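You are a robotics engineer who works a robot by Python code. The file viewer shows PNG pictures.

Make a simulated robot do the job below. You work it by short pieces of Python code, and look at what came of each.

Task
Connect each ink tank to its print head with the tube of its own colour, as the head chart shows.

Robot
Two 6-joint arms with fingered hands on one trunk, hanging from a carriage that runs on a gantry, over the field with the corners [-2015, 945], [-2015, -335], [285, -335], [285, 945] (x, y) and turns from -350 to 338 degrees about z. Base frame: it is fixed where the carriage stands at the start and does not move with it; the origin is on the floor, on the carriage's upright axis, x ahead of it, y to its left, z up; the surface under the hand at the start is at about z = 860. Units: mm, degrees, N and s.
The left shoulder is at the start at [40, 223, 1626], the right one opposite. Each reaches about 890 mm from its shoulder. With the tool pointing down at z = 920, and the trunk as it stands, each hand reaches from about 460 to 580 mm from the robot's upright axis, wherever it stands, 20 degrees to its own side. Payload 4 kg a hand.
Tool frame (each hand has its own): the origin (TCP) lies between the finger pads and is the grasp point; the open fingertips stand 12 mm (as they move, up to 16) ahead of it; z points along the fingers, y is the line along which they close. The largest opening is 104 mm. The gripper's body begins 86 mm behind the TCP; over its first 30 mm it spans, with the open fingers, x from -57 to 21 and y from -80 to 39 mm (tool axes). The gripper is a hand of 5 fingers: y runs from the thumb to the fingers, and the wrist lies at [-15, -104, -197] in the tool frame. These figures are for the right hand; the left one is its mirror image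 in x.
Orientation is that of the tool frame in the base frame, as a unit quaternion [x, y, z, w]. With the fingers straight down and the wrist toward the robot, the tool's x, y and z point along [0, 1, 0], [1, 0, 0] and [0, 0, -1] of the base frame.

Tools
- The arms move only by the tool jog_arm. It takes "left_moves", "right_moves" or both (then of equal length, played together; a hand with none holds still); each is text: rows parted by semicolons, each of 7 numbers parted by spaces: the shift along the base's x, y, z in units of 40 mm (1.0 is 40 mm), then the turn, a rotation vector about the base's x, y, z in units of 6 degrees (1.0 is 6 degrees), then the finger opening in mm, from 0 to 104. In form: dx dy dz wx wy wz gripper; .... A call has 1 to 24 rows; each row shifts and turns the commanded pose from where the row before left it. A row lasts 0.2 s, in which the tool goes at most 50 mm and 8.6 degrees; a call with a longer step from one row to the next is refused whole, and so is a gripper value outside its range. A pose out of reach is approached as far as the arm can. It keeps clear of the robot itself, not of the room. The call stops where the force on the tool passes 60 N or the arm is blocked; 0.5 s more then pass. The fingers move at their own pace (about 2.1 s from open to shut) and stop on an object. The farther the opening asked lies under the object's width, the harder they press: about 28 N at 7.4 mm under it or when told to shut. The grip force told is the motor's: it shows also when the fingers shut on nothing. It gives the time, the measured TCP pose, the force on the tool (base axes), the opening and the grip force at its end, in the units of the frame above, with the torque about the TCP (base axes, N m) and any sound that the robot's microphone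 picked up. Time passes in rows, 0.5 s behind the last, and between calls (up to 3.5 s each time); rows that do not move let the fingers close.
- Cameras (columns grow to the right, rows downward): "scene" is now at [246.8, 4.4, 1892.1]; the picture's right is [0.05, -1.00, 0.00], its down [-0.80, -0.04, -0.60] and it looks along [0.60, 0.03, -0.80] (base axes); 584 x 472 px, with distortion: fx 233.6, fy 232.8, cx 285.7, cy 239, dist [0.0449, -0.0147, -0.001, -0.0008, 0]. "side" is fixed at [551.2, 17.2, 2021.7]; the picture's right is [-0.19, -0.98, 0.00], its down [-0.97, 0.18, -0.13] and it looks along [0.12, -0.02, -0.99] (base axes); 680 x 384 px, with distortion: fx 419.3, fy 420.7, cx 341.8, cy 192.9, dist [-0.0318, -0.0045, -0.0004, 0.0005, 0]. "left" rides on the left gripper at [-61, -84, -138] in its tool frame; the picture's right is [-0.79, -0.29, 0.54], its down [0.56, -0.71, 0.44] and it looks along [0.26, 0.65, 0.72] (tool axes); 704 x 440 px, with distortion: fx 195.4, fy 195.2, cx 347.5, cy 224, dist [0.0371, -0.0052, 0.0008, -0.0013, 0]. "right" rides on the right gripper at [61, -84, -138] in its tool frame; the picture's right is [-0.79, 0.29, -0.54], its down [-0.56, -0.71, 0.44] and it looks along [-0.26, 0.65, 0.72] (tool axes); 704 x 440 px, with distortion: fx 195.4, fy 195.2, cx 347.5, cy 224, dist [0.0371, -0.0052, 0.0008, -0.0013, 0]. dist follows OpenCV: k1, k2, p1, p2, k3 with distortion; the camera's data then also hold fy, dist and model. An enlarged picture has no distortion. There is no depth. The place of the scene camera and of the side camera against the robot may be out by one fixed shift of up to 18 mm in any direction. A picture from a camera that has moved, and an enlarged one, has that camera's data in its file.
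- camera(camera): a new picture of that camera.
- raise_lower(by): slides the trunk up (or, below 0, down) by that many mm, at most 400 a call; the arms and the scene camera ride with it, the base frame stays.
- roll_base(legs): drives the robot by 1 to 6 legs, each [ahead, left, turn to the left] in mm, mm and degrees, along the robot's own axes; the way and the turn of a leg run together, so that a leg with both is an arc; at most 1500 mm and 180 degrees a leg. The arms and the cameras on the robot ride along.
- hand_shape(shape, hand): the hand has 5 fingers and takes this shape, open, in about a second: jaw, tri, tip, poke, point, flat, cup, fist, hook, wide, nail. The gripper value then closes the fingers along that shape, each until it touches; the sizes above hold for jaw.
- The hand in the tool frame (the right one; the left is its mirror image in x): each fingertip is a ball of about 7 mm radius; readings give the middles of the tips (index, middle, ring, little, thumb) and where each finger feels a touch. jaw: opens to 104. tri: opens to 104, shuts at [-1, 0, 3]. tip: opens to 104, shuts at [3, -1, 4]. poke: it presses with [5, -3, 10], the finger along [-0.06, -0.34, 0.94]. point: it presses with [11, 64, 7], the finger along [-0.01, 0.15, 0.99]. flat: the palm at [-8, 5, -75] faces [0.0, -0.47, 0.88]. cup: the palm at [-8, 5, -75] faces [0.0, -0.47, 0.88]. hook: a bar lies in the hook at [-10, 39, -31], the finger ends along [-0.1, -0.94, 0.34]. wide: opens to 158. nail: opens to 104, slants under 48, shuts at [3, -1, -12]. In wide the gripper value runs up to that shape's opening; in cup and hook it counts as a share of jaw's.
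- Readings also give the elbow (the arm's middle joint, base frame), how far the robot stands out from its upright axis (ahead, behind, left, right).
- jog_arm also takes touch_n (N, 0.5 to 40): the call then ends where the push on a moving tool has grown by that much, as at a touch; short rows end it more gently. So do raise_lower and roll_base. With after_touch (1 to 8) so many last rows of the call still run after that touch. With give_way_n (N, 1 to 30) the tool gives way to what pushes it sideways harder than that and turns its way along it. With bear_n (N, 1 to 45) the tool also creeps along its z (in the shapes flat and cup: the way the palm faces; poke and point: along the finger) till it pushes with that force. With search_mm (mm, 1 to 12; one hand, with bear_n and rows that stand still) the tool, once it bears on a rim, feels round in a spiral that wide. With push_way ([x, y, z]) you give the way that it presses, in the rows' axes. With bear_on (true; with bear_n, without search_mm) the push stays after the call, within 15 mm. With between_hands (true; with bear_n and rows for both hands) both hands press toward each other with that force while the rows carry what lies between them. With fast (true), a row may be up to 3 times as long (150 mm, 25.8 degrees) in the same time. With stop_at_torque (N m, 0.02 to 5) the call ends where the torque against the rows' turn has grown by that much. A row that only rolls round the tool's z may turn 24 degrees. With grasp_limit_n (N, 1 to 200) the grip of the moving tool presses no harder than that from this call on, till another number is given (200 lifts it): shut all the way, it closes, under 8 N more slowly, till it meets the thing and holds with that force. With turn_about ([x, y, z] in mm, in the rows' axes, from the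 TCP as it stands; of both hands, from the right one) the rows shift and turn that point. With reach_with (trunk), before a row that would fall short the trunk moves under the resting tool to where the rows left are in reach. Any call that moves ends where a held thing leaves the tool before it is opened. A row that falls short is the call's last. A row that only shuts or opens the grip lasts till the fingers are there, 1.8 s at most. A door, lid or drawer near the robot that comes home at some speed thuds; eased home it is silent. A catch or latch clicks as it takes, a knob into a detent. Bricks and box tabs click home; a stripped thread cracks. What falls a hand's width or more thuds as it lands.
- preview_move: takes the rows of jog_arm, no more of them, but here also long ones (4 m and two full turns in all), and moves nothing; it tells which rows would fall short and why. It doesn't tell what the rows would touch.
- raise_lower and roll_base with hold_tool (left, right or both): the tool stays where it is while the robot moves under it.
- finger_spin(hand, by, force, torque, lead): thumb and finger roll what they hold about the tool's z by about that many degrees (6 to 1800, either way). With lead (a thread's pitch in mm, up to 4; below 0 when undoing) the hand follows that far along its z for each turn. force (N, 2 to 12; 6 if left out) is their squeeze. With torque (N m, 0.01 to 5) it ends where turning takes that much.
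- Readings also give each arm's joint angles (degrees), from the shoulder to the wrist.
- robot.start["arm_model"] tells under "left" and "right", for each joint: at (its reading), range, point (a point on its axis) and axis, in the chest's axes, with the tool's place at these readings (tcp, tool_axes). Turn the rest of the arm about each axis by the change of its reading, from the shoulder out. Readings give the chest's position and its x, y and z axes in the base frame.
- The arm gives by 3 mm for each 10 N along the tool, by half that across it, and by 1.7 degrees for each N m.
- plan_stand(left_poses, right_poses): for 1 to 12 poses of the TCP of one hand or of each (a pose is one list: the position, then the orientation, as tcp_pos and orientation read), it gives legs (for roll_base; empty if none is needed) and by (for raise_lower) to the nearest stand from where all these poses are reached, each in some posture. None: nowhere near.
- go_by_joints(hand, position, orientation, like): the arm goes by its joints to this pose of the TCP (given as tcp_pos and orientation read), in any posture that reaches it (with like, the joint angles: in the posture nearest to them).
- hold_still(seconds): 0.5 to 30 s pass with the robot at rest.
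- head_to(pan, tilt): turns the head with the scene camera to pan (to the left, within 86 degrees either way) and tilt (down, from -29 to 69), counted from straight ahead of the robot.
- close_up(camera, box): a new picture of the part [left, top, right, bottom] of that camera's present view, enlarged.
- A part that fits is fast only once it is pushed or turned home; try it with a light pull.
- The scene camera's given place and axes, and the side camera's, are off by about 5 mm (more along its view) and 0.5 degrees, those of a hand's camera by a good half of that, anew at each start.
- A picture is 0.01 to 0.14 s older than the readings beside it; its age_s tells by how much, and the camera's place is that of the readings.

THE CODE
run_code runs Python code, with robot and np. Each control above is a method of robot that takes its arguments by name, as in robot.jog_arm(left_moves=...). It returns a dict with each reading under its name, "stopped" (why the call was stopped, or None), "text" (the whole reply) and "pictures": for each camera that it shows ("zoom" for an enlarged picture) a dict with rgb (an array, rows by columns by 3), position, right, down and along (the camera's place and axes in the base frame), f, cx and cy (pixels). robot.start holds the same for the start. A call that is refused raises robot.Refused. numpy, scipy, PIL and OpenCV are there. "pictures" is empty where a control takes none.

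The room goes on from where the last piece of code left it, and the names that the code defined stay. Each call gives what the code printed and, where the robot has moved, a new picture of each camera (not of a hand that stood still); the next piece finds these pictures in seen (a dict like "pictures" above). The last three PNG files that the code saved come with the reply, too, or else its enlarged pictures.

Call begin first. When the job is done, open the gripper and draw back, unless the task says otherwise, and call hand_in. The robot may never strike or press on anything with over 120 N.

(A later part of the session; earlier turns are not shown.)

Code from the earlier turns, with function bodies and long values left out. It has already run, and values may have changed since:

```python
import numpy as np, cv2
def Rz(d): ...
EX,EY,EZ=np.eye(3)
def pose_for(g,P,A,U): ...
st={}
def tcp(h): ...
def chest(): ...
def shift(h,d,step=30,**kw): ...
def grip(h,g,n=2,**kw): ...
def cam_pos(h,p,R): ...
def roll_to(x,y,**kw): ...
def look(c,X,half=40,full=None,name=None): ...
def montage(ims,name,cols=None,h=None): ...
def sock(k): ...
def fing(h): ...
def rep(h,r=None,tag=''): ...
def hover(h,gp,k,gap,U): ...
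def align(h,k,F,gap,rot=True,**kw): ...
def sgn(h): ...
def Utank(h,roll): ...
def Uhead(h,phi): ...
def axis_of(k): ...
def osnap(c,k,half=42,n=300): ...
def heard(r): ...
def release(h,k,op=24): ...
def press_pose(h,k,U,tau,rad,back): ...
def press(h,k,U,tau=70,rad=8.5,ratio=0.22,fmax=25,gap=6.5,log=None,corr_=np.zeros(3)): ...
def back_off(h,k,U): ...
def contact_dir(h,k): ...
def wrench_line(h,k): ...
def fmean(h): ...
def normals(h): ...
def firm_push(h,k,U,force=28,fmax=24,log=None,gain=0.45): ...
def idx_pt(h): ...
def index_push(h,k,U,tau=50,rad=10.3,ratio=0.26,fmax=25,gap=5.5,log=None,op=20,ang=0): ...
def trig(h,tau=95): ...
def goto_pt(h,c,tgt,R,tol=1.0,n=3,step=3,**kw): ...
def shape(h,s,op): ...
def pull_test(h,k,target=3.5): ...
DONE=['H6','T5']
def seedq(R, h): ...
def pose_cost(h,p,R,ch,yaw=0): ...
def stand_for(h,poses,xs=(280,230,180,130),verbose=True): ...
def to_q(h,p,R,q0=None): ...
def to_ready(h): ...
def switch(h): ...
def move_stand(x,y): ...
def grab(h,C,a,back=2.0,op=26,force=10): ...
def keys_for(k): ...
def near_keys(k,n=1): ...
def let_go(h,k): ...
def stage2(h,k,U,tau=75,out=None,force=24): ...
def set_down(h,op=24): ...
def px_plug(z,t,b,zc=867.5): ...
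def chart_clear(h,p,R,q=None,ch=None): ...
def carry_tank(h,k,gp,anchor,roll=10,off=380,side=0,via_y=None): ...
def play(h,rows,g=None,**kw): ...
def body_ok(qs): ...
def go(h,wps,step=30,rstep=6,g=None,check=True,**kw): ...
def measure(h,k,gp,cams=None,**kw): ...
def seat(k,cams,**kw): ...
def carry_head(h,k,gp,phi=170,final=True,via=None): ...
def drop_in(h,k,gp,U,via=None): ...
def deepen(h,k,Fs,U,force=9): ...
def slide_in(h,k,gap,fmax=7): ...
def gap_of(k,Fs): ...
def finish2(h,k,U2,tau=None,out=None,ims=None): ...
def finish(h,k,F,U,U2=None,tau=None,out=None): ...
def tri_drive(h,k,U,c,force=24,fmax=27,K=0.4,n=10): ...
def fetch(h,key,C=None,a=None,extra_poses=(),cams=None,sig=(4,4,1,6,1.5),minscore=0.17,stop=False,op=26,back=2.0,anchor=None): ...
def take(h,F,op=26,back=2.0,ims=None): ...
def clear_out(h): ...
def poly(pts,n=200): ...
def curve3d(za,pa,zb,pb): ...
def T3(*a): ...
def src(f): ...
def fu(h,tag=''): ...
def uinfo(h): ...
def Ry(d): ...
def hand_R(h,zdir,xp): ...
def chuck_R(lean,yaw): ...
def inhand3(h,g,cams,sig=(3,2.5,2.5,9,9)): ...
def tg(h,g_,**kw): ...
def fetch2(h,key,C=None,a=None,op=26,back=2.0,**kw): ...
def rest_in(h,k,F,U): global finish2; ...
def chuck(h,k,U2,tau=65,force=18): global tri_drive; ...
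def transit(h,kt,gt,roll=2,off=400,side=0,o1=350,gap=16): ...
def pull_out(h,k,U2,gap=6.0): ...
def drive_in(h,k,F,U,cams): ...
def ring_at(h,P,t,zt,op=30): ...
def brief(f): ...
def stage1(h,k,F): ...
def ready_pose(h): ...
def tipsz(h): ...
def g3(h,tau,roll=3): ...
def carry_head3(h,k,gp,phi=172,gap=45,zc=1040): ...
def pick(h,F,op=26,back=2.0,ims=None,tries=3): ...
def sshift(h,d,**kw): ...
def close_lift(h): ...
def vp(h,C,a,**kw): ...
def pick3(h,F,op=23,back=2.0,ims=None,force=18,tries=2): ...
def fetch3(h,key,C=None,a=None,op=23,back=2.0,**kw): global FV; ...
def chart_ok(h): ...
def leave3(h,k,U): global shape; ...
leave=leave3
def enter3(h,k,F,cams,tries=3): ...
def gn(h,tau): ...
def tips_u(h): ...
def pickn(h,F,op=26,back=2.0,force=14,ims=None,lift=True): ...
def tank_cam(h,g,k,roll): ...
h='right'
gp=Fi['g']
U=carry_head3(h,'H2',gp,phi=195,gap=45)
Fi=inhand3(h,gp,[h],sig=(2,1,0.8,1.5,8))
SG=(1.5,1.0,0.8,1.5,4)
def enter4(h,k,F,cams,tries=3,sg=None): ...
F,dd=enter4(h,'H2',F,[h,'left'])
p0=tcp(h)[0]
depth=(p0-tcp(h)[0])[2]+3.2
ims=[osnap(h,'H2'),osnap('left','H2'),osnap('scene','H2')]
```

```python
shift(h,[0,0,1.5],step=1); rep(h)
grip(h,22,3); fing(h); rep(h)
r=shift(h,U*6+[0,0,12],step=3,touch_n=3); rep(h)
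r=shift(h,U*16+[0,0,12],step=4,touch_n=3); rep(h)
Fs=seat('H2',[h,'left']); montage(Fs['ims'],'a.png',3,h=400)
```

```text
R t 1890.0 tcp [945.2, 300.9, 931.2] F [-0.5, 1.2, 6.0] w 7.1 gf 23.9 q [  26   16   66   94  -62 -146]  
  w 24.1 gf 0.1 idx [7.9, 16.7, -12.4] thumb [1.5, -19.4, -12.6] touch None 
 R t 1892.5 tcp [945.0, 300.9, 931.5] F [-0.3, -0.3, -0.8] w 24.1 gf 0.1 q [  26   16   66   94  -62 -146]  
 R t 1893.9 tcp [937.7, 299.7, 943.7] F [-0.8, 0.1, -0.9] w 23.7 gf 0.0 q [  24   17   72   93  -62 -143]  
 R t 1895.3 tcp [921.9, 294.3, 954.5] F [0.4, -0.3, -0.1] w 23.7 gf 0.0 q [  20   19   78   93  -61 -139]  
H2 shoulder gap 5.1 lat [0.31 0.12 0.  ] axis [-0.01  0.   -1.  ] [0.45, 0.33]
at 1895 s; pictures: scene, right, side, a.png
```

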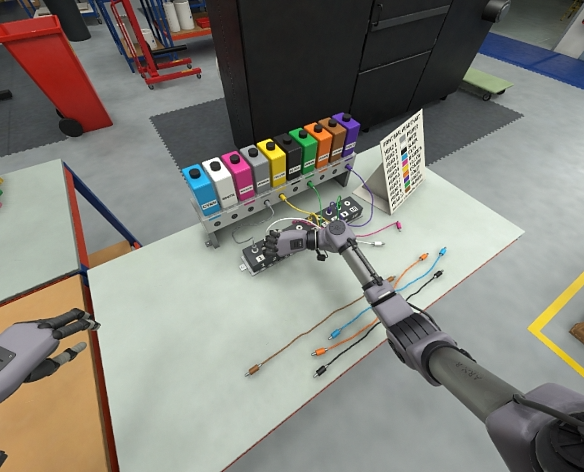

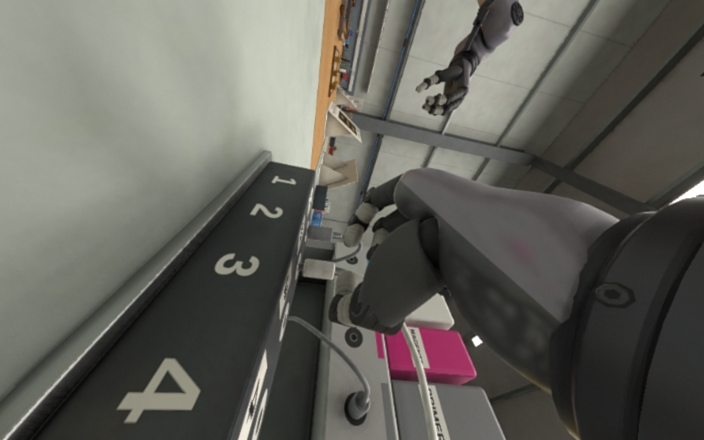

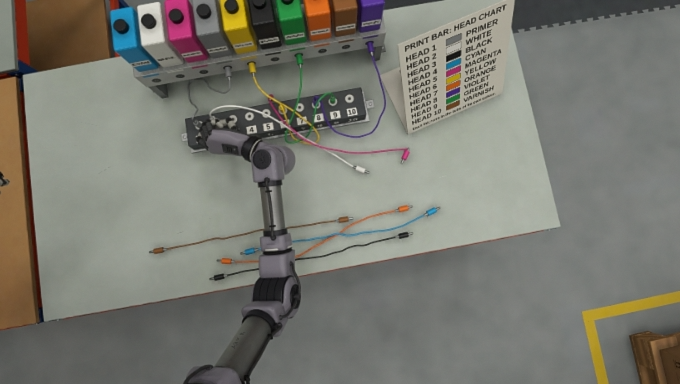

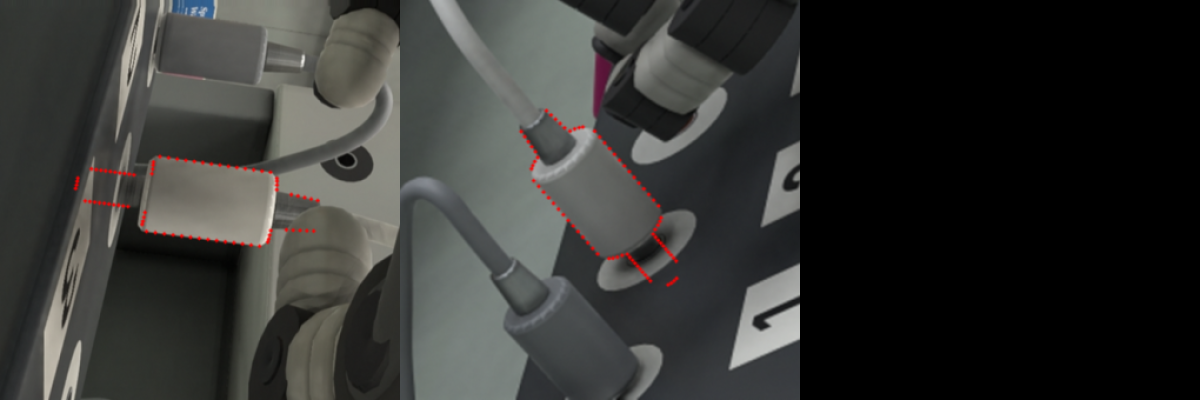

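```python
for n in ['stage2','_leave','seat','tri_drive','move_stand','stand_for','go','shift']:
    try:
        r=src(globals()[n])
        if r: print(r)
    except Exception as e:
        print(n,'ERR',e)
import dis,io
f=stage2
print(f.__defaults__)
s=io.StringIO(); dis.dis(f,file=s); t=s.getvalue().splitlines()
print(len(t))
print(' '.join((l.split('(',1)[1][:-1] if '(' in l else l.split()[-2] if l.strip() and len(l.split())>1 and l.split()[-1].isdigit() else (l.split()[-1] if l.strip() else '\n')) for l in t))
```

```text
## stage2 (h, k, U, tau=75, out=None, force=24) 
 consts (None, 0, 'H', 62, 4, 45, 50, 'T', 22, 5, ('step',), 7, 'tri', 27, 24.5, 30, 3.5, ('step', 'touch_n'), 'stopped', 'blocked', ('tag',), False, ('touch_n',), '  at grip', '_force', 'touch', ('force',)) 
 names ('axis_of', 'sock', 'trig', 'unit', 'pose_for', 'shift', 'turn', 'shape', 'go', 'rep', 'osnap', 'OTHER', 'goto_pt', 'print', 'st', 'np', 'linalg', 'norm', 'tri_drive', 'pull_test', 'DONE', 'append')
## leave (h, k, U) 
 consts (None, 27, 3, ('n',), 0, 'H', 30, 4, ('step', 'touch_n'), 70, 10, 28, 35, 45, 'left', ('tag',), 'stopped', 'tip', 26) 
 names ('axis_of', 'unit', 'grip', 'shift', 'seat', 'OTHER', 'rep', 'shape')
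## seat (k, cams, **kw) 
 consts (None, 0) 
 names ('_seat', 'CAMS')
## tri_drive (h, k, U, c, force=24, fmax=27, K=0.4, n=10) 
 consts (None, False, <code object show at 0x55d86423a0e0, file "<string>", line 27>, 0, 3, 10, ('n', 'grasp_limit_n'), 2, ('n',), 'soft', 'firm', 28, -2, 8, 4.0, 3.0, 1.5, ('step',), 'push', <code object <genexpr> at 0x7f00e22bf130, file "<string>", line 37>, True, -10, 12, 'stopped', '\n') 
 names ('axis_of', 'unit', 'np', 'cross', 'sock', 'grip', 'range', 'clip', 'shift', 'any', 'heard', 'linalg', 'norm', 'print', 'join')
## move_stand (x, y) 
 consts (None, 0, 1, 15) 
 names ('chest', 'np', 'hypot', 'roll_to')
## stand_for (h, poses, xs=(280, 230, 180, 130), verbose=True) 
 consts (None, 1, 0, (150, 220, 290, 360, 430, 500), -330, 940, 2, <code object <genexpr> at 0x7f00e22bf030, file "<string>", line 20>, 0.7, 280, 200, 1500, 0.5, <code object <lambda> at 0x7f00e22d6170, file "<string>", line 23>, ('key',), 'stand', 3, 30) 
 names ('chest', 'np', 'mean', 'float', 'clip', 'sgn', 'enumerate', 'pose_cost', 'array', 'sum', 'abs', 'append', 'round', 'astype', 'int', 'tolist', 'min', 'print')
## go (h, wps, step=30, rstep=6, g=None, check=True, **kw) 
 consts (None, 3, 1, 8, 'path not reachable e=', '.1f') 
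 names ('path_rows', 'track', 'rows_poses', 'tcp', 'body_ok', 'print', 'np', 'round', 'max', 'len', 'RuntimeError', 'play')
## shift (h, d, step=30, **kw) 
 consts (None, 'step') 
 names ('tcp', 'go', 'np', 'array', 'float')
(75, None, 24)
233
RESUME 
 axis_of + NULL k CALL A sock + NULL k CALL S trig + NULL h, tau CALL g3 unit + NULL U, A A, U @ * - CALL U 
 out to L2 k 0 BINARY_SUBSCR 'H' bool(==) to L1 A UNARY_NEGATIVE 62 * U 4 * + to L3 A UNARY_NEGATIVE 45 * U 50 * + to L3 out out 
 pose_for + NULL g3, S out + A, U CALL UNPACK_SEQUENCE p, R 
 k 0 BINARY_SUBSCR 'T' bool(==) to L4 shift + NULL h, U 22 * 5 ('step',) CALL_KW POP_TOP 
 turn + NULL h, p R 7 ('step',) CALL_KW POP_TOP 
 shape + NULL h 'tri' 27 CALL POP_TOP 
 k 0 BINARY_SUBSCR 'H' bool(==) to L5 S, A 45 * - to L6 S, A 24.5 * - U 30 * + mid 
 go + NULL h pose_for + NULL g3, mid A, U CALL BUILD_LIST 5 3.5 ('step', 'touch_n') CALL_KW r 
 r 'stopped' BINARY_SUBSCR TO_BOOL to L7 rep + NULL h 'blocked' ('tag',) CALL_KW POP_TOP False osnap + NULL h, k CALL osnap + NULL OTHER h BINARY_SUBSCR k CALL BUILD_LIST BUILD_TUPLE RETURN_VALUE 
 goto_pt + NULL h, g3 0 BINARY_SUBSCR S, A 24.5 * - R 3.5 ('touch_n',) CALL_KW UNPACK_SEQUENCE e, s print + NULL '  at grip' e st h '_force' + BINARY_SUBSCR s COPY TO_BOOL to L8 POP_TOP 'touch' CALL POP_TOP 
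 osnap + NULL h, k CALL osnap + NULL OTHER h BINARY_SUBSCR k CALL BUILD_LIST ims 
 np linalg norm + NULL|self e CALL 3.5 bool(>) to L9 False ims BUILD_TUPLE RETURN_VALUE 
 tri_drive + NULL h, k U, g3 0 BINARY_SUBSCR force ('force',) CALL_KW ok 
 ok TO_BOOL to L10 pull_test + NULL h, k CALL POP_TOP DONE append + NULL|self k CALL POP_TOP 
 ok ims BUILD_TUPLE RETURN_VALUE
at 1895 s; pictures: none, as the robot has not moved
```

```python
U2=Uhead(h,160)
out=chuck(h,'H2',U2,65)
print(out[0]); ims=list(out[1])+[osnap(h,'H2'),osnap('left','H2')]
montage(ims,'a.png',4,h=300)
```

```text
at grip [ 0.62 -1.66  3.17] [1.4, -1.4, 1.7] touch
chucked R t 1905.1 tcp [931.3, 294.1, 944.9] F [1.4, -1.4, 1.7] w 27.6 gf 0.1 q [ 31   2  81  30 -78 -77] touch row 7  
False
at 1905 s; pictures: scene, right, side, a.png
```

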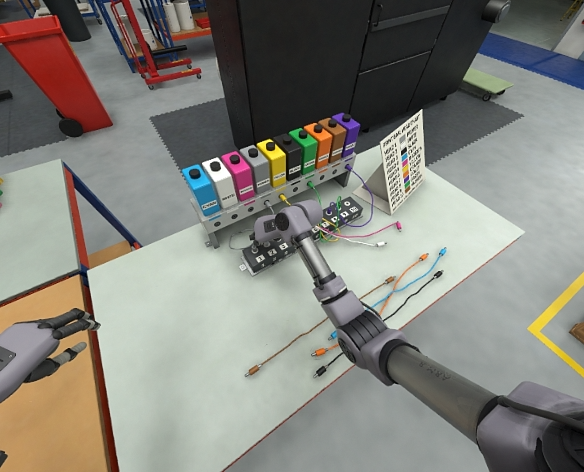

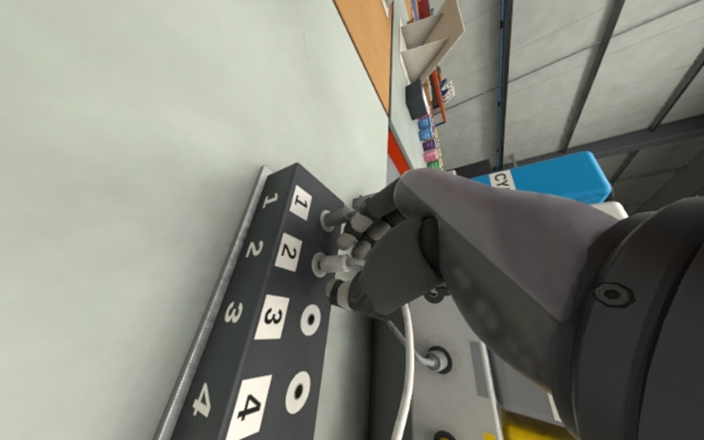

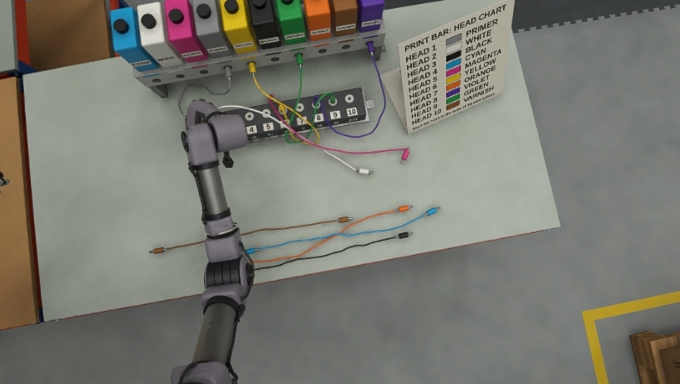

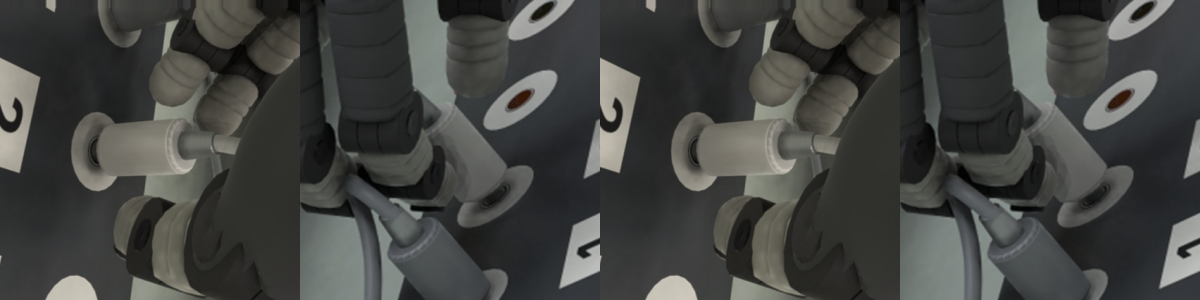

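```python
tg(h,20,grasp_limit_n=6); rep(h); fing(h)
g3_=trig(h,65); p,R=tcp(h)
e,s_=goto_pt(h,g3_[0],sock('H2')+[0,0,23.5],R,touch_n=3.5); print(e,s_); rep(h)
if np.linalg.norm(e)<2.5:
    tg(h,0,grasp_limit_n=6); fing(h); tg(h,0,grasp_limit_n=18); fing(h); rep(h)
montage([osnap(h,'H2'),osnap('left','H2')],'a.png',2,h=400)
```

```text
R t 1906.7 tcp [931.7, 294.1, 944.7] F [0.6, -1.5, 3.5] w 20.2 gf 0.1 q [ 31   2  82  30 -78 -76]  
  w 20.2 gf 0.1 idx [7.8, 16.3, 4.5] thumb [-0.3, -18.0, 3.4] touch None 
[ 0.11  0.35 -0.45] None
 R t 1909.2 tcp [930.8, 296.1, 940.3] F [0.5, -1.9, 2.9] w 20.6 gf 0.0 q [ 31   2  81  30 -77 -77]  
  w 7.2 gf 5.9 idx [6.3, 11.2, 3.8] thumb [-0.3, -12.6, 2.4] touch [[3.8, 7.0, 5.2], [0.8, -7.4, 3.2]] [[-7.1, 4.8, 3.7]]
  w 6.3 gf 17.5 idx [6.3, 11.2, 3.8] thumb [-1.8, -11.3, 3.4] touch [[3.4, 7.9, 5.0], [-1.3, -6.8, 2.7]] [[-6.5, 5.3, 2.3]]
 R t 1911.6 tcp [930.7, 297.0, 939.3] F [1.1, -2.1, 2.6] w 6.3 gf 17.5 q [ 31   2  81  30 -78 -77]
at 1912 s; pictures: scene, right, side, a.png
```

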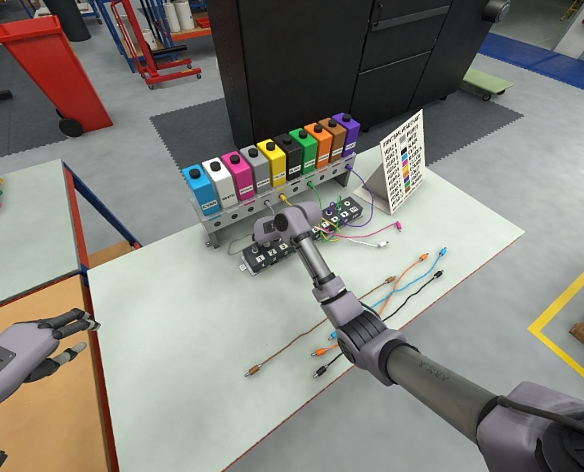

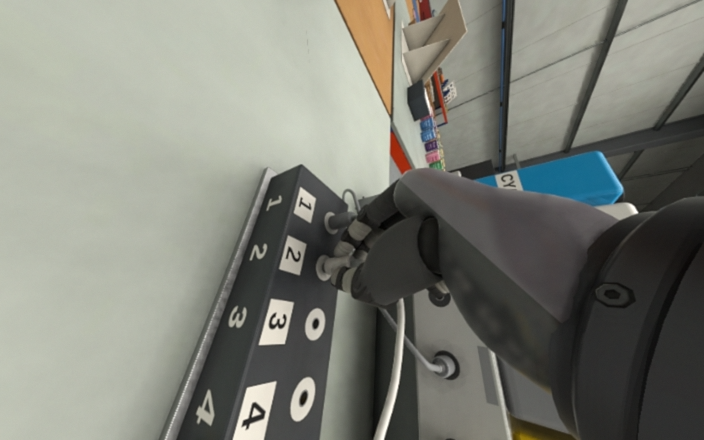

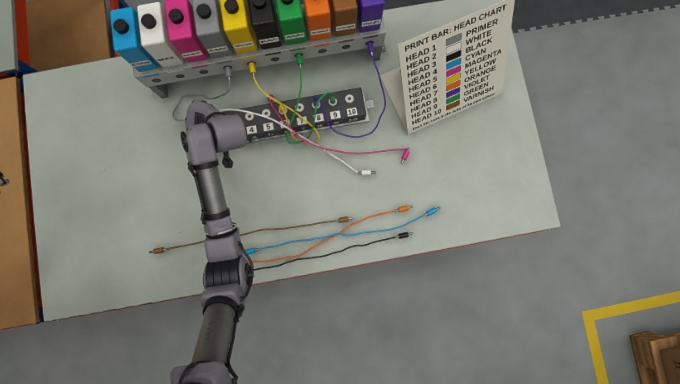

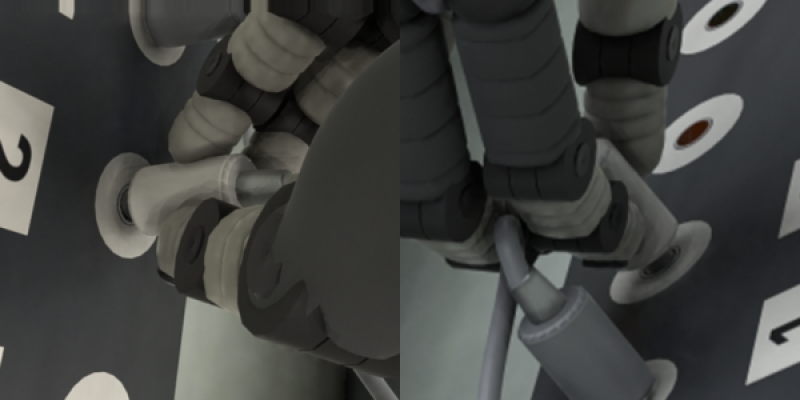

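```python
gt=pull_out(h,'H2',U2,gap=5.3)
r=shift(h,[0,-3,22],step=4,touch_n=4); rep(h); fing(h)
Fi=inhand3(h,gt,[h,'left'],sig=(2,2,2,6,6))
montage(Fi['ims']+[osnap('left','H1')],'a.png',3,h=400)
```

```text
out R t 1914.0 tcp [930.2, 296.3, 959.5] F [0.2, 0.4, -0.1] w 3.5 gf 12.2 q [ 32   2  83  30 -80 -75]  
  w 3.5 gf 12.2 idx [6.3, 11.2, 3.8] thumb [0.1, -11.3, 3.4] touch [[3.7, 5.9, 5.2], [0.3, -6.6, 3.6]] [[-7.1, 6.1, 3.1]]
 R t 1915.8 tcp [929.7, 294.3, 982.1] F [0.4, 0.1, 0.0] w 3.5 gf 11.9 q [ 32   2  86  30 -83 -74]  
  w 3.5 gf 11.9 idx [6.3, 11.2, 3.8] thumb [0.1, -11.3, 3.4] touch [[4.5, 7.3, 5.2], [-0.1, -6.0, 2.0]] [[-6.8, 6.3, 2.5]]
inhand3 [array([ 0.9 , -0.1 ,  8.53]), array([ 0.35, -0.04,  0.94]), array([ 0.94, -0.  , -0.35])] [0.29, 0.29] [0.44 0.18]
at 1916 s; pictures: scene, right, side, a.png
```

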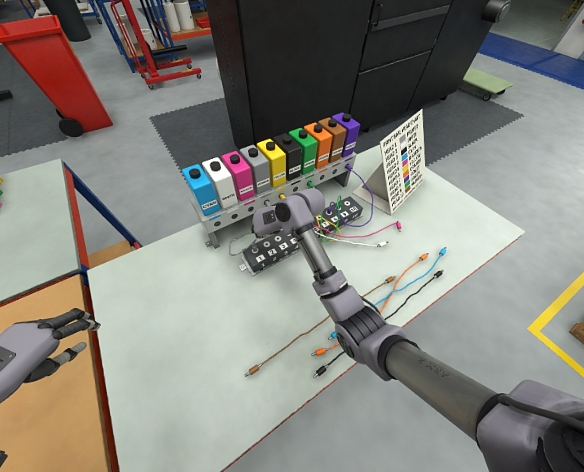

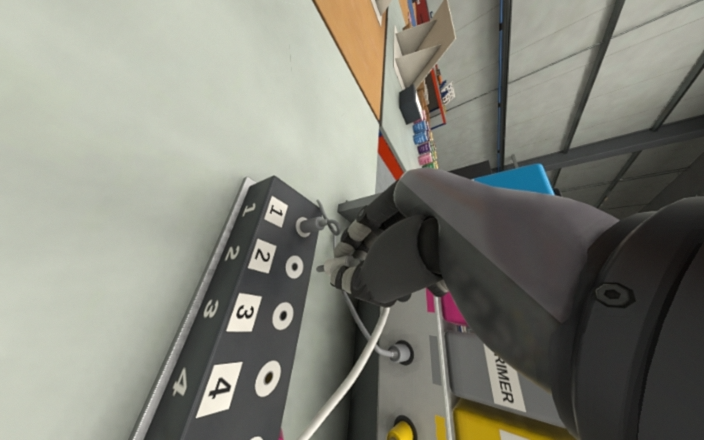

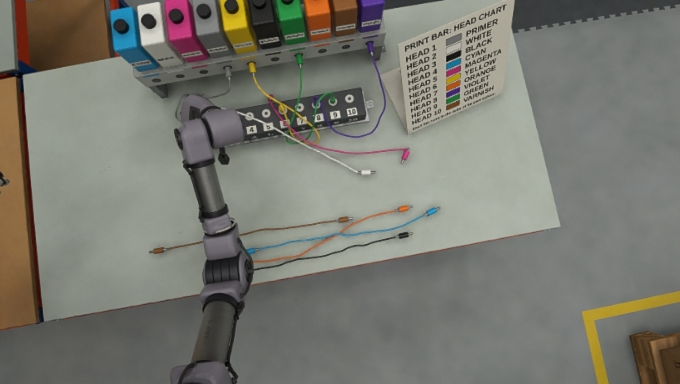

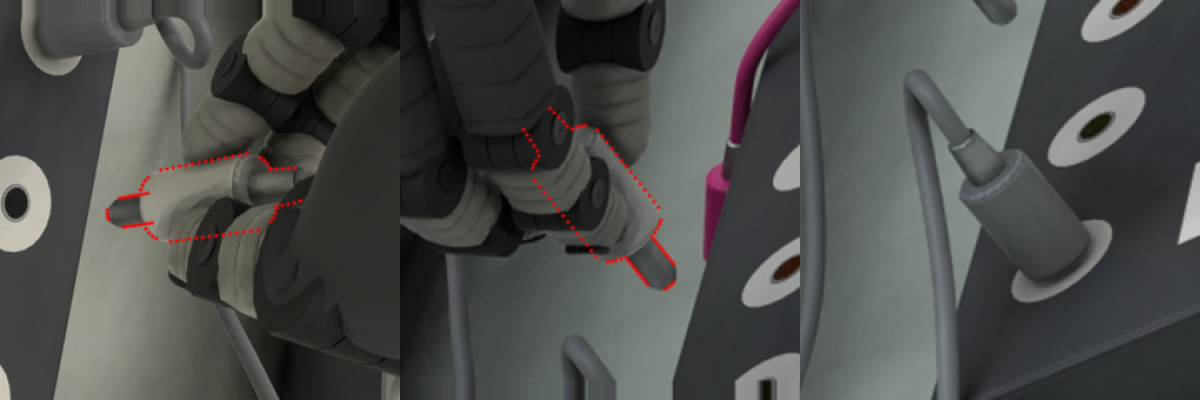

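```python
tg(h,0,grasp_limit_n=24); fing(h)
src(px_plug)
zz=look('side',[780,0,870],170,name='b.png')
print(px_plug(seen['side'],(376,173),(358,172)))
```

```text
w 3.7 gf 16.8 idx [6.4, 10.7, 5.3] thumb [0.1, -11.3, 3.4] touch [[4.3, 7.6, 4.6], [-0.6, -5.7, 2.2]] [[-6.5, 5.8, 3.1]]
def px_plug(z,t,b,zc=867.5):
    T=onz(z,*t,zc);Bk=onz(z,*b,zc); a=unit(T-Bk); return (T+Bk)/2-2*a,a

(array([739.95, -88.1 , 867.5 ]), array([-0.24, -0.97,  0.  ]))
at 1917 s; pictures: scene, side, b.png
```

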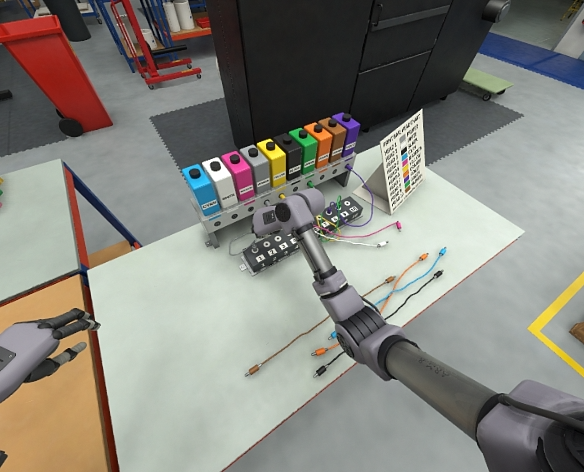

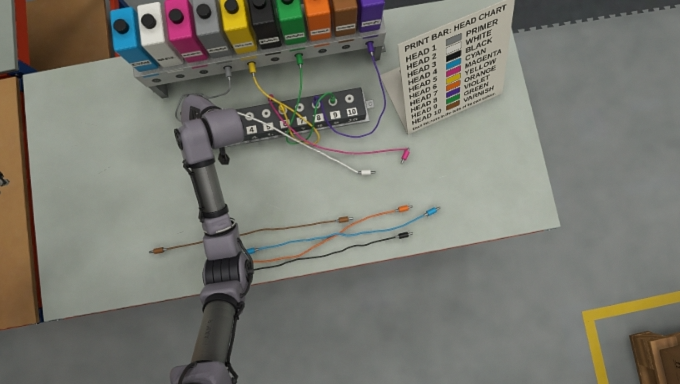

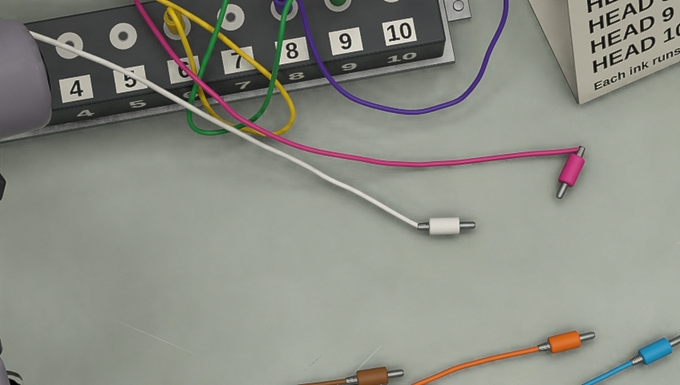

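```python
def transit2(h,kt,gt,roll=2,off=400,side=0,x1=780,y1=None,y2=None,gap=16):
    s=sgn(h); S=sock(kt); U=Utank(h,roll); p,R=tcp(h); cp,_=chest(); C=p+R@gt[0]
    go(h,[(p+[-15,0,1030-C[2]],R)],step=10)
    y=float(np.clip(S[1]+s*off,-330,940))
    y1=C[1] if y1 is None else y1
    go(h,[pose_for(gt,[x1,y1,1050],[0,s*0.6,-0.8],[0,s*0.8,0.6])],step=15,rstep=5)
    y2=y1+(y-cp[1]) if y2 is None else y2
    ya=cp[1]+(y2-y1)
    move_stand(280,ya); fing(h)
    if abs(ya-y)>15: roll_to(280,y,hold_tool=h); rep(h,tag='held')
    sv=np.array([0,side,0.])
    go(h,[pose_for(gt,[880,0.5*(y2+S[1])+side*1.5,1065],Rz(s*40)@[0.94,0,-0.34],Rz(s*40)@[0.34,0,0.94]),pose_for(gt,S+[-105,0,55]+sv,EX,U),pose_for(gt,S+[-65,0,10]+sv*0.6,EX,U)],step=15,rstep=5)
    r=go(h,[hover(h,gt,kt,gap,U)],step=5,touch_n=3); rep(h,tag='hover'); fing(h)
    return U
gt=Fi['g']
U=transit2(h,'T2',gt,roll=8,off=400,x1=780,y1=298,y2=430)
cams=[h,'left','side']
F=measure(h,'T2',gt,cams=cams); montage(F['ims'],'a.png',3,h=360)
```

```text
rolled [279.8, 649.6, 1347.9] [280.1, 647.3, -0.5] None []
  w 3.5 gf 16.7 idx [6.1, 10.8, 3.7] thumb [-0.2, -10.7, 3.6] touch [[4.7, 7.2, 5.1], [-0.1, -5.5, 3.0]] [[-7.1, 6.4, 2.8]]
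rolled [278.1, 752.2, 1347.5] [278.0, 751.1, -0.5] None []
held R t 1926.6 tcp [780.9, 427.1, 1059.5] F [0.0, 0.5, 0.2] w 3.4 gf 16.5 q [ 10  33 124  40 -86  28]  
hover R t 1934.5 tcp [993.9, 349.1, 991.5] F [-0.7, -0.4, 3.2] w 2.2 gf 20.6 q [ 27   4  60 -56 -40 152] touch row 5  
  w 2.2 gf 20.6 idx [5.8, 10.5, 4.7] thumb [-0.5, -10.1, 3.6] touch [[3.9, 7.9, 5.6], [-0.6, -5.2, 2.6]] [[-6.3, 5.6, 3.1]]
[('right', [-0.9, 0.2, -1.6], ['T2', 'T1', 'T3']), ('left', [1.9, 1.6, -1.9], ['T2', 'T1', 'T3']), ('side', [-0.0, -0.1, -0.1], ['T2', 'T1', 'T3'])]
meas lat [ 0.   -3.62 -2.66] gap 15.9 axis [ 0.99  0.04 -0.11] ang 6.6 score [0.35, 0.27, 0.26] | inhand [ 10.1   -3.87 -19.24] [ -1.39 -45.66]
at 1935 s; pictures: scene, right, left, side, a.png
```

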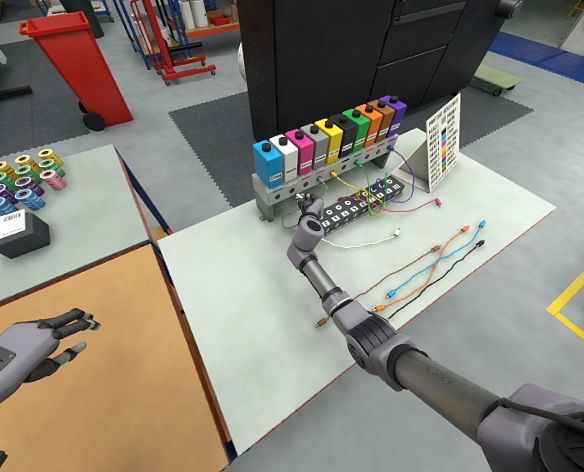

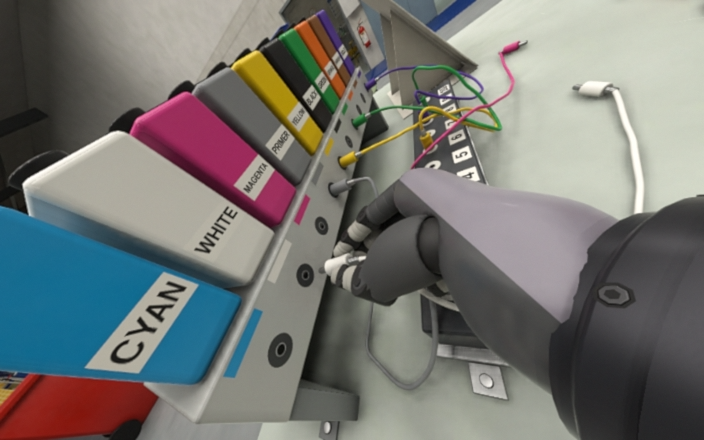

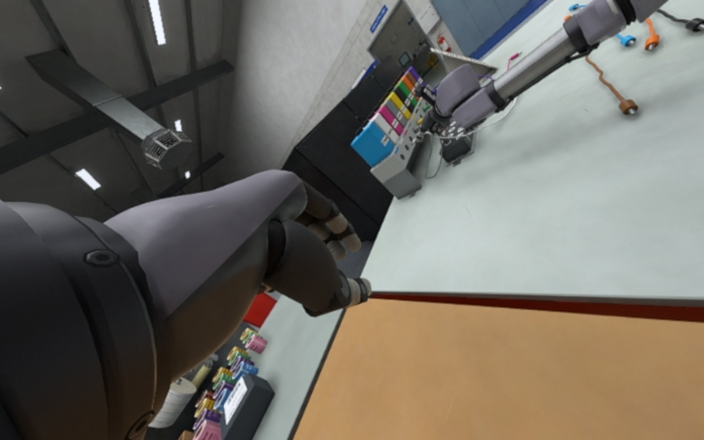

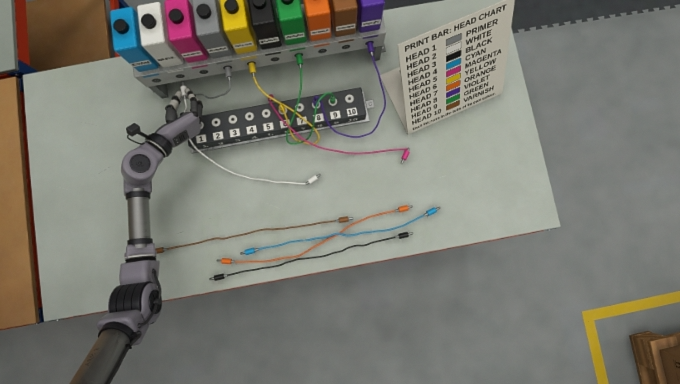

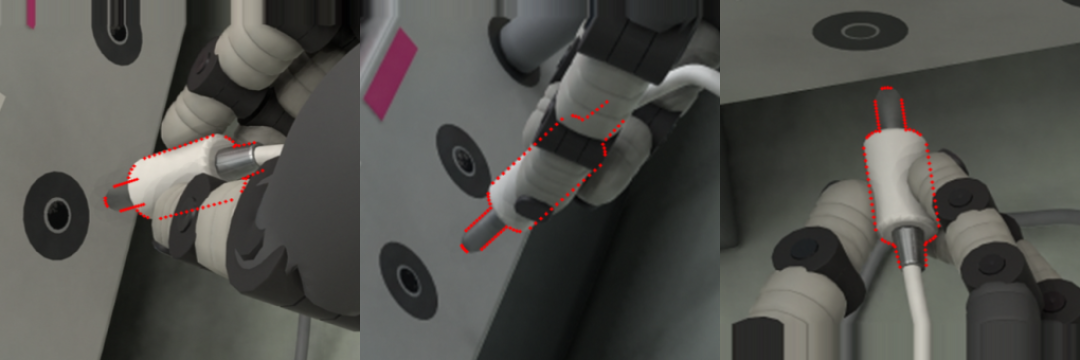

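```python
z1=look('left',sock('H1')+[15,0,40],75,name='b.png'); z2=look('scene',sock('H1')+[15,0,40],75,name='c.png')
print(st['right_force'], st.get('right_torque'))
p,R=tcp(h); print((R@np.array(st[h+'_fingertips']).T).T+p)
print(st['text'][-1500:] if 'text' in st else list(st))
```

```text
[-0.7, -0.4, 3.2] [-0.03, 0.18, 0.0]
[[999.88 337.92 993.77]
 [993.55 342.55 980.03]
 [923.53 357.37 990.15]
 [913.5  361.11 977.32]
 [997.52 359.2  991.2 ]]
clock: 1934.5
left_tcp_pos: [804.5, 977.8, 1121.9]
left_orientation: [0.925, 0.291, 0.145, 0.199]
left_force: [-0.1, -0.4, -0.2]
left_torque: [-0.01, -0.02, -0.03]
left_grip_width: 24.7
left_grip_force: 0.0
left_shape: tri
left_fingertips: [[-7.3, 19.1, 3.5], [10.3, 20.5, 3.8], [26.0, -7.4, -54.2], [41.5, -10.2, -60.2], [0.0, -21.5, 2.7]]
left_joint angles: [14.3, 32.6, 0.0, 125.5, 67.0, -71.3, -27.5]
left_elbow: [421.3, 1159.4, 1073.4]
right_tcp_pos: [993.9, 349.1, 991.5]
right_orientation: [0.819, -0.057, 0.569, -0.046]
right_force: [-0.7, -0.4, 3.2]
right_torque: [-0.03, 0.18, 0.0]
right_grip_width: 2.2
right_grip_force: 20.6
right_shape: tri
right_fingertips: [[5.8, 10.5, 4.7], [-9.8, 8.1, 3.6], [-26.8, -5.1, -65.4], [-42.7, -6.6, -70.3], [-0.5, -10.1, 3.6]]
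right_touch: [[3.9, 7.9, 5.6], [-6.3, 5.6, 3.1], -, -, [-0.6, -5.2, 2.6]]
right_joint angles: [26.9, 4.5, 0.0, 59.5, -56.2, -39.5, 152.5]
right_elbow: [501.5, 500.5, 1056.8]
right joints allow a turn about the tool's z of: [70.0, -30.0]
trunk travel left (down, up): [-521.0, 279.0]
robot x, y, heading: [278.0, 751.2, -0.5]
stands out: [735.0, 94.0, 483.0, 446.0]
chest position: [278.1, 752.4, 1347.5]
chest axes: [[1.0, -0.0076, 0.0001], [0.0076, 1.0, -0.0002], [-0.0001, 0.0002, 1.0]]
head pan, tilt: [-31.9, 55.0]
stopped in row 5 (right hand): the force on the tool changed by as much as was asked; the commanded pose now lies on the row's line, as far along as the tool got
at 1935 s; pictures: b.png, c.png
```

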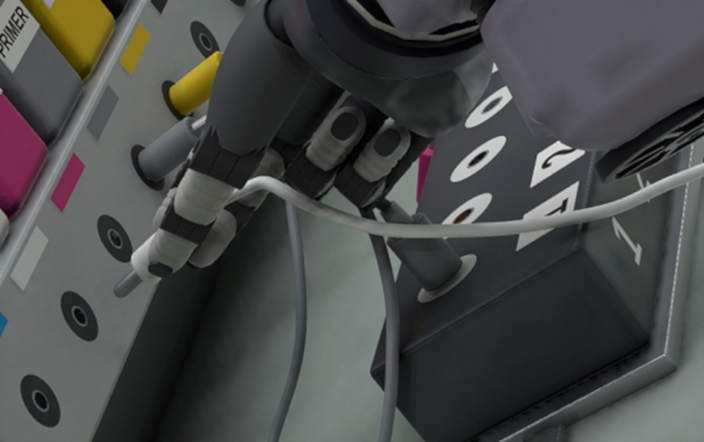

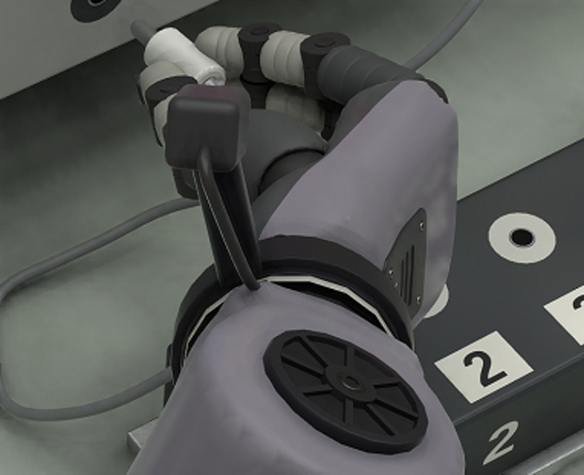

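```python
gt=F['g']
shift(h,[0,0,10],step=3); rep(h)
U=Utank(h,38)
p,R=hover(h,gt,'T2',15,U)
r=go(h,[(p+[0,0,8],R)],step=5,rstep=4,touch_n=3); rep(h)
r=go(h,[(p,R)],step=2,rstep=4,touch_n=3); rep(h); fing(h)
F=measure(h,'T2',gt,cams=cams); montage(F['ims'],'a.png',3,h=360)
z1=look('left',sock('H1')+[15,0,40],75,name='b.png')
```

```text
R t 1935.6 tcp [993.8, 349.2, 1001.4] F [-1.1, -0.7, -0.2] w 0.1 gf 16.7 q [ 27   4  61 -55 -40 151]  
 R t 1937.7 tcp [994.6, 356.1, 999.7] F [0.0, -0.1, -1.1] w 0.0 gf 16.8 q [ 27   5  70 -24 -48 151]  
 R t 1939.2 tcp [993.6, 352.5, 989.5] F [0.2, -0.6, 0.2] w 0.0 gf 16.8 q [ 27   5  68 -26 -46 153]  
  w 0.0 gf 16.8 idx [5.3, 11.5, 5.3] thumb [-0.5, -10.1, 3.6] touch [[4.5, 8.3, 4.9], [0.2, -4.9, 4.0]] [[-6.5, 5.0, 2.9]]
[('right', [-1.6, -1.1, -2.4], ['T2', 'T1', 'T3']), ('left', [1.8, 1.6, -1.9], ['T2', 'T1', 'T3']), ('side', [-0.0, -0.1, -0.1], ['T2', 'T1', 'T3'])]
meas lat [ 0.    0.79 -2.89] gap 15.5 axis [ 1.    0.02 -0.02] ang 1.3 score [0.32, 0.28, 0.26] | inhand [ 10.41  -0.53 -20.98] [ -0.94 -47.05]
at 1939 s; pictures: scene, right, side, a.png, b.png
```

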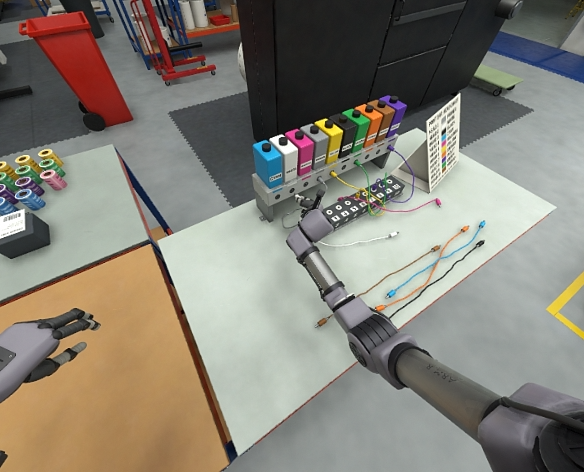

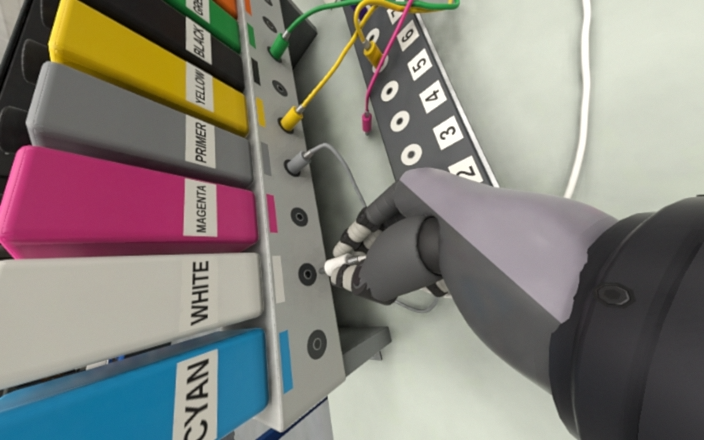

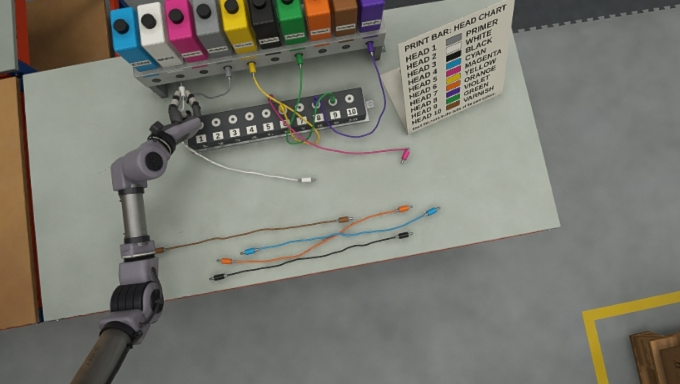

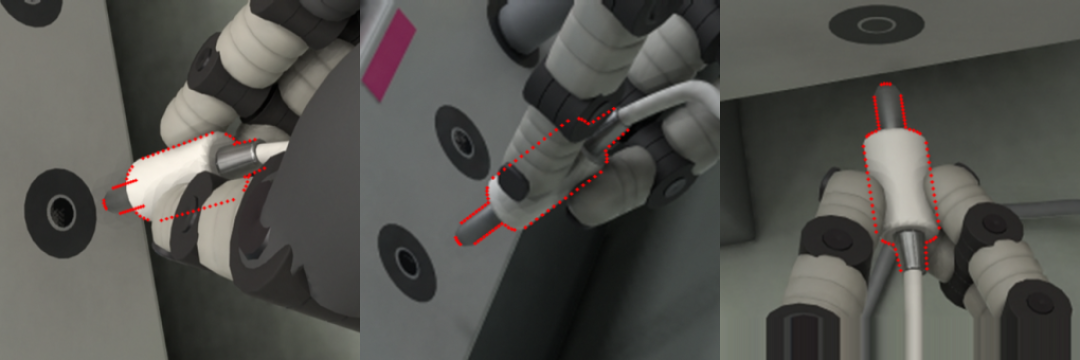

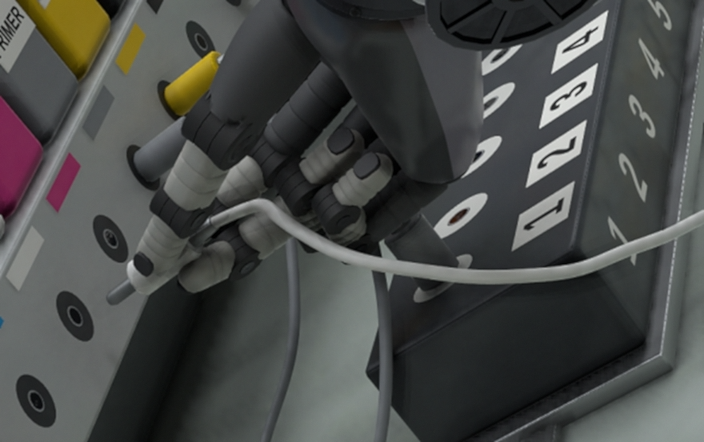

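```python
print(F['g'])
ok,F=drive_in(h,'T2',F,U,cams)
print(DONE); rep(h); fing(h)
```

```text
(array([ 2.28, -1.05, 10.67]), array([ 0.21, -0.07,  0.97]), array([ 0.98, -0.01, -0.22]))
[('right', [-1.0, -1.0, -1.3], ['T2', 'T1', 'T3']), ('left', [1.9, 1.6, -1.9], ['T2', 'T1', 'T3']), ('side', [-0.0, -0.1, -0.1], ['T2', 'T1', 'T3'])]
meas lat [ 0.    0.42 -0.66] gap 5.5 axis [ 1.   -0.01 -0.02] ang 1.2 score [0.31, 0.2, 0.27] | inhand [  9.03  -2.33 -21.22] [ -1.88 -47.35]
[('right', [-0.5, 1.3, -1.6], ['T2', 'T1', 'T3']), ('left', [1.9, 1.7, -2.1], ['T2', 'T1', 'T3']), ('side', [-0.0, -0.1, -0.1], ['T2', 'T1', 'T3'])]
meas lat [ 0.   -0.7  -0.22] gap 2.9 axis [ 1. -0.  0.] ang 0.3 score [0.36, 0.2, 0.24] | inhand [  9.93  -4.34 -20.  ] [ -1.79 -47.22]
[('right', [-0.5, -0.0, -1.6], ['T2', 'T1', 'T3']), ('left', [1.8, 1.6, -1.9], ['T2', 'T1', 'T3']), ('side', [-0.0, -0.1, -0.1], ['T2', 'T1', 'T3'])]
meas lat [0.   0.39 0.3 ] gap 2.4 axis [1.   0.01 0.  ] ang 0.6 score [0.35, 0.24, 0.27] | inhand [ 10.23  -2.67 -19.68] [ -1.22 -47.61]
slide R t 1943.6 tcp [1012.7, 352.5, 991.0] F [-1.8, -0.5, 0.1] w 0.0 gf 24.0 q [ 31   5  61 -28 -42 156] touch row 9  
depth 3.6 M [  0.  61. -30.]
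  push fa 10.9 fu 0.2 ft 3.2 | back 14.6 u 3.2 t -2.5 | Mu 4 Mt -7 | th [-0.7, -8.7, 2.7] touch xx--x gf 24  
  push fa 12.6 fu 0.1 ft 0.7 | back 12.9 u 2.6 t -1.1 | Mu -116 Mt 44 | th [-0.7, -8.7, 2.7] touch xx--x gf 24 ['heard: snap'] 
snap True
  pull fa 4.4 ;  pull fa -1.8 ;  pull fa -4.9 ;
['H6', 'T5', 'H8', 'T10', 'H9', 'T7', 'T4', 'H1', 'T2']
 R t 1952.7 tcp [1022.3, 354.8, 992.8] F [4.9, -3.8, -6.8] w 0.0 gf 24.2 q [ 32   5  59 -29 -41 157]  
  w 0.0 gf 24.2 idx [6.7, 12.1, 5.3] thumb [-0.7, -8.7, 2.7] touch [[3.6, 9.5, 6.4], [-0.7, -4.1, 2.3]] [[-5.9, 6.6, 3.9]]
at 1953 s; pictures: scene, right, side, a.png
```

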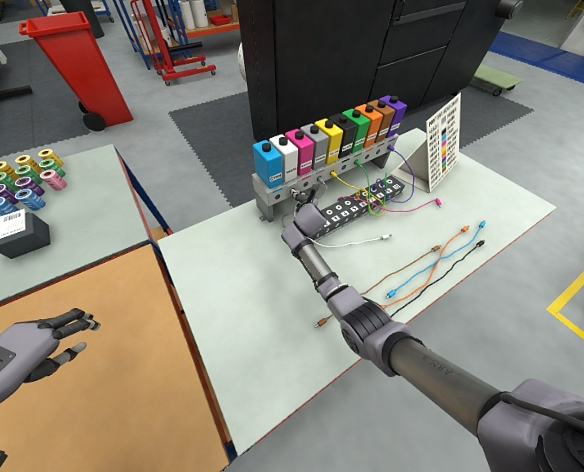

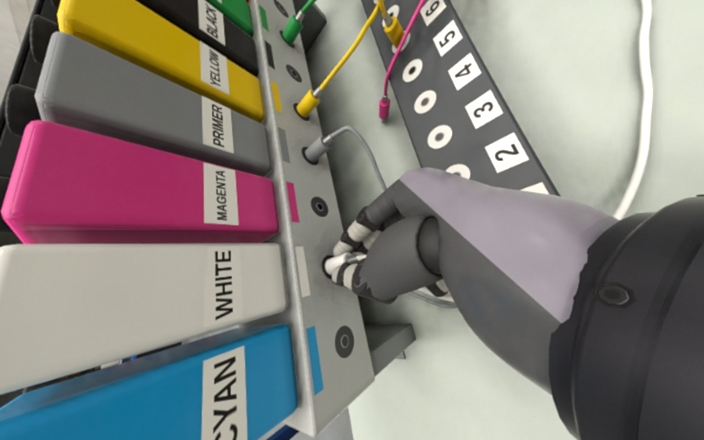

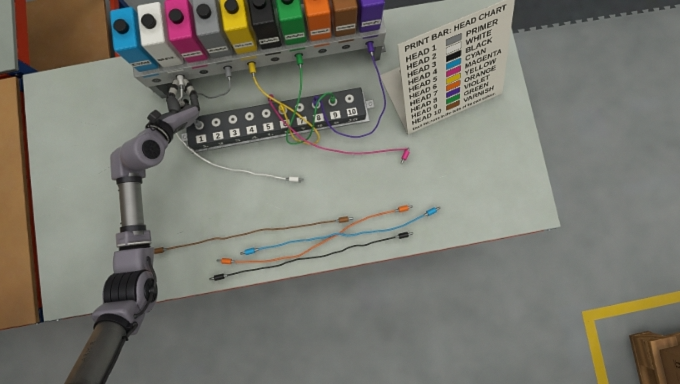

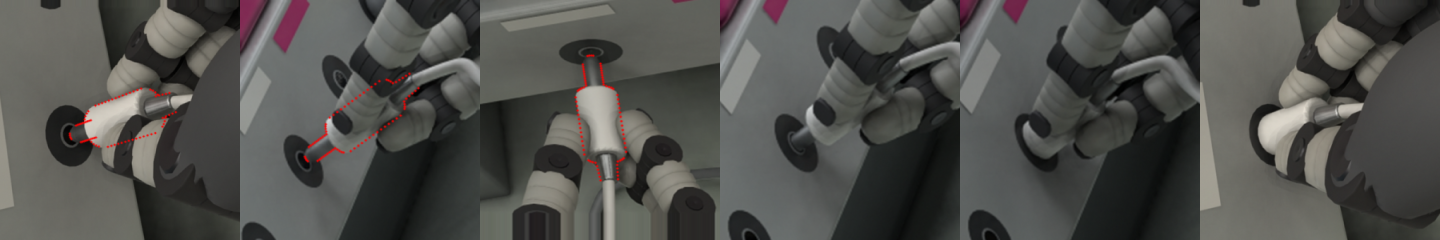

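```python
res=leave(h,'T2',U)
rep(h)
Fs=seat('T2',[h,'left','side']); montage(Fs['ims']+[osnap('left','H1')],'a.png',4,h=300)
```

```text
T2 shoulder gap 0.1 lat [ 0.   -0.68  0.09] axis [ 1.   -0.01 -0.02] [0.16, 0.34]
left R t 1960.0 tcp [976.7, 310.7, 1053.0] F [0.9, -0.8, 0.1] w 28.9 gf 0.1 q [ 26  12  80 -15 -55 147]  
 R t 1960.0 tcp [976.7, 310.7, 1053.0] F [0.9, -0.8, 0.1] w 28.9 gf 0.1 q [ 26  12  80 -15 -55 147]  
T2 shoulder gap 0.3 lat [0.   0.12 0.17] axis [ 1.    0.01 -0.01] [0.09, 0.35, 0.3]
at 1960 s; pictures: scene, right, side, a.png
```

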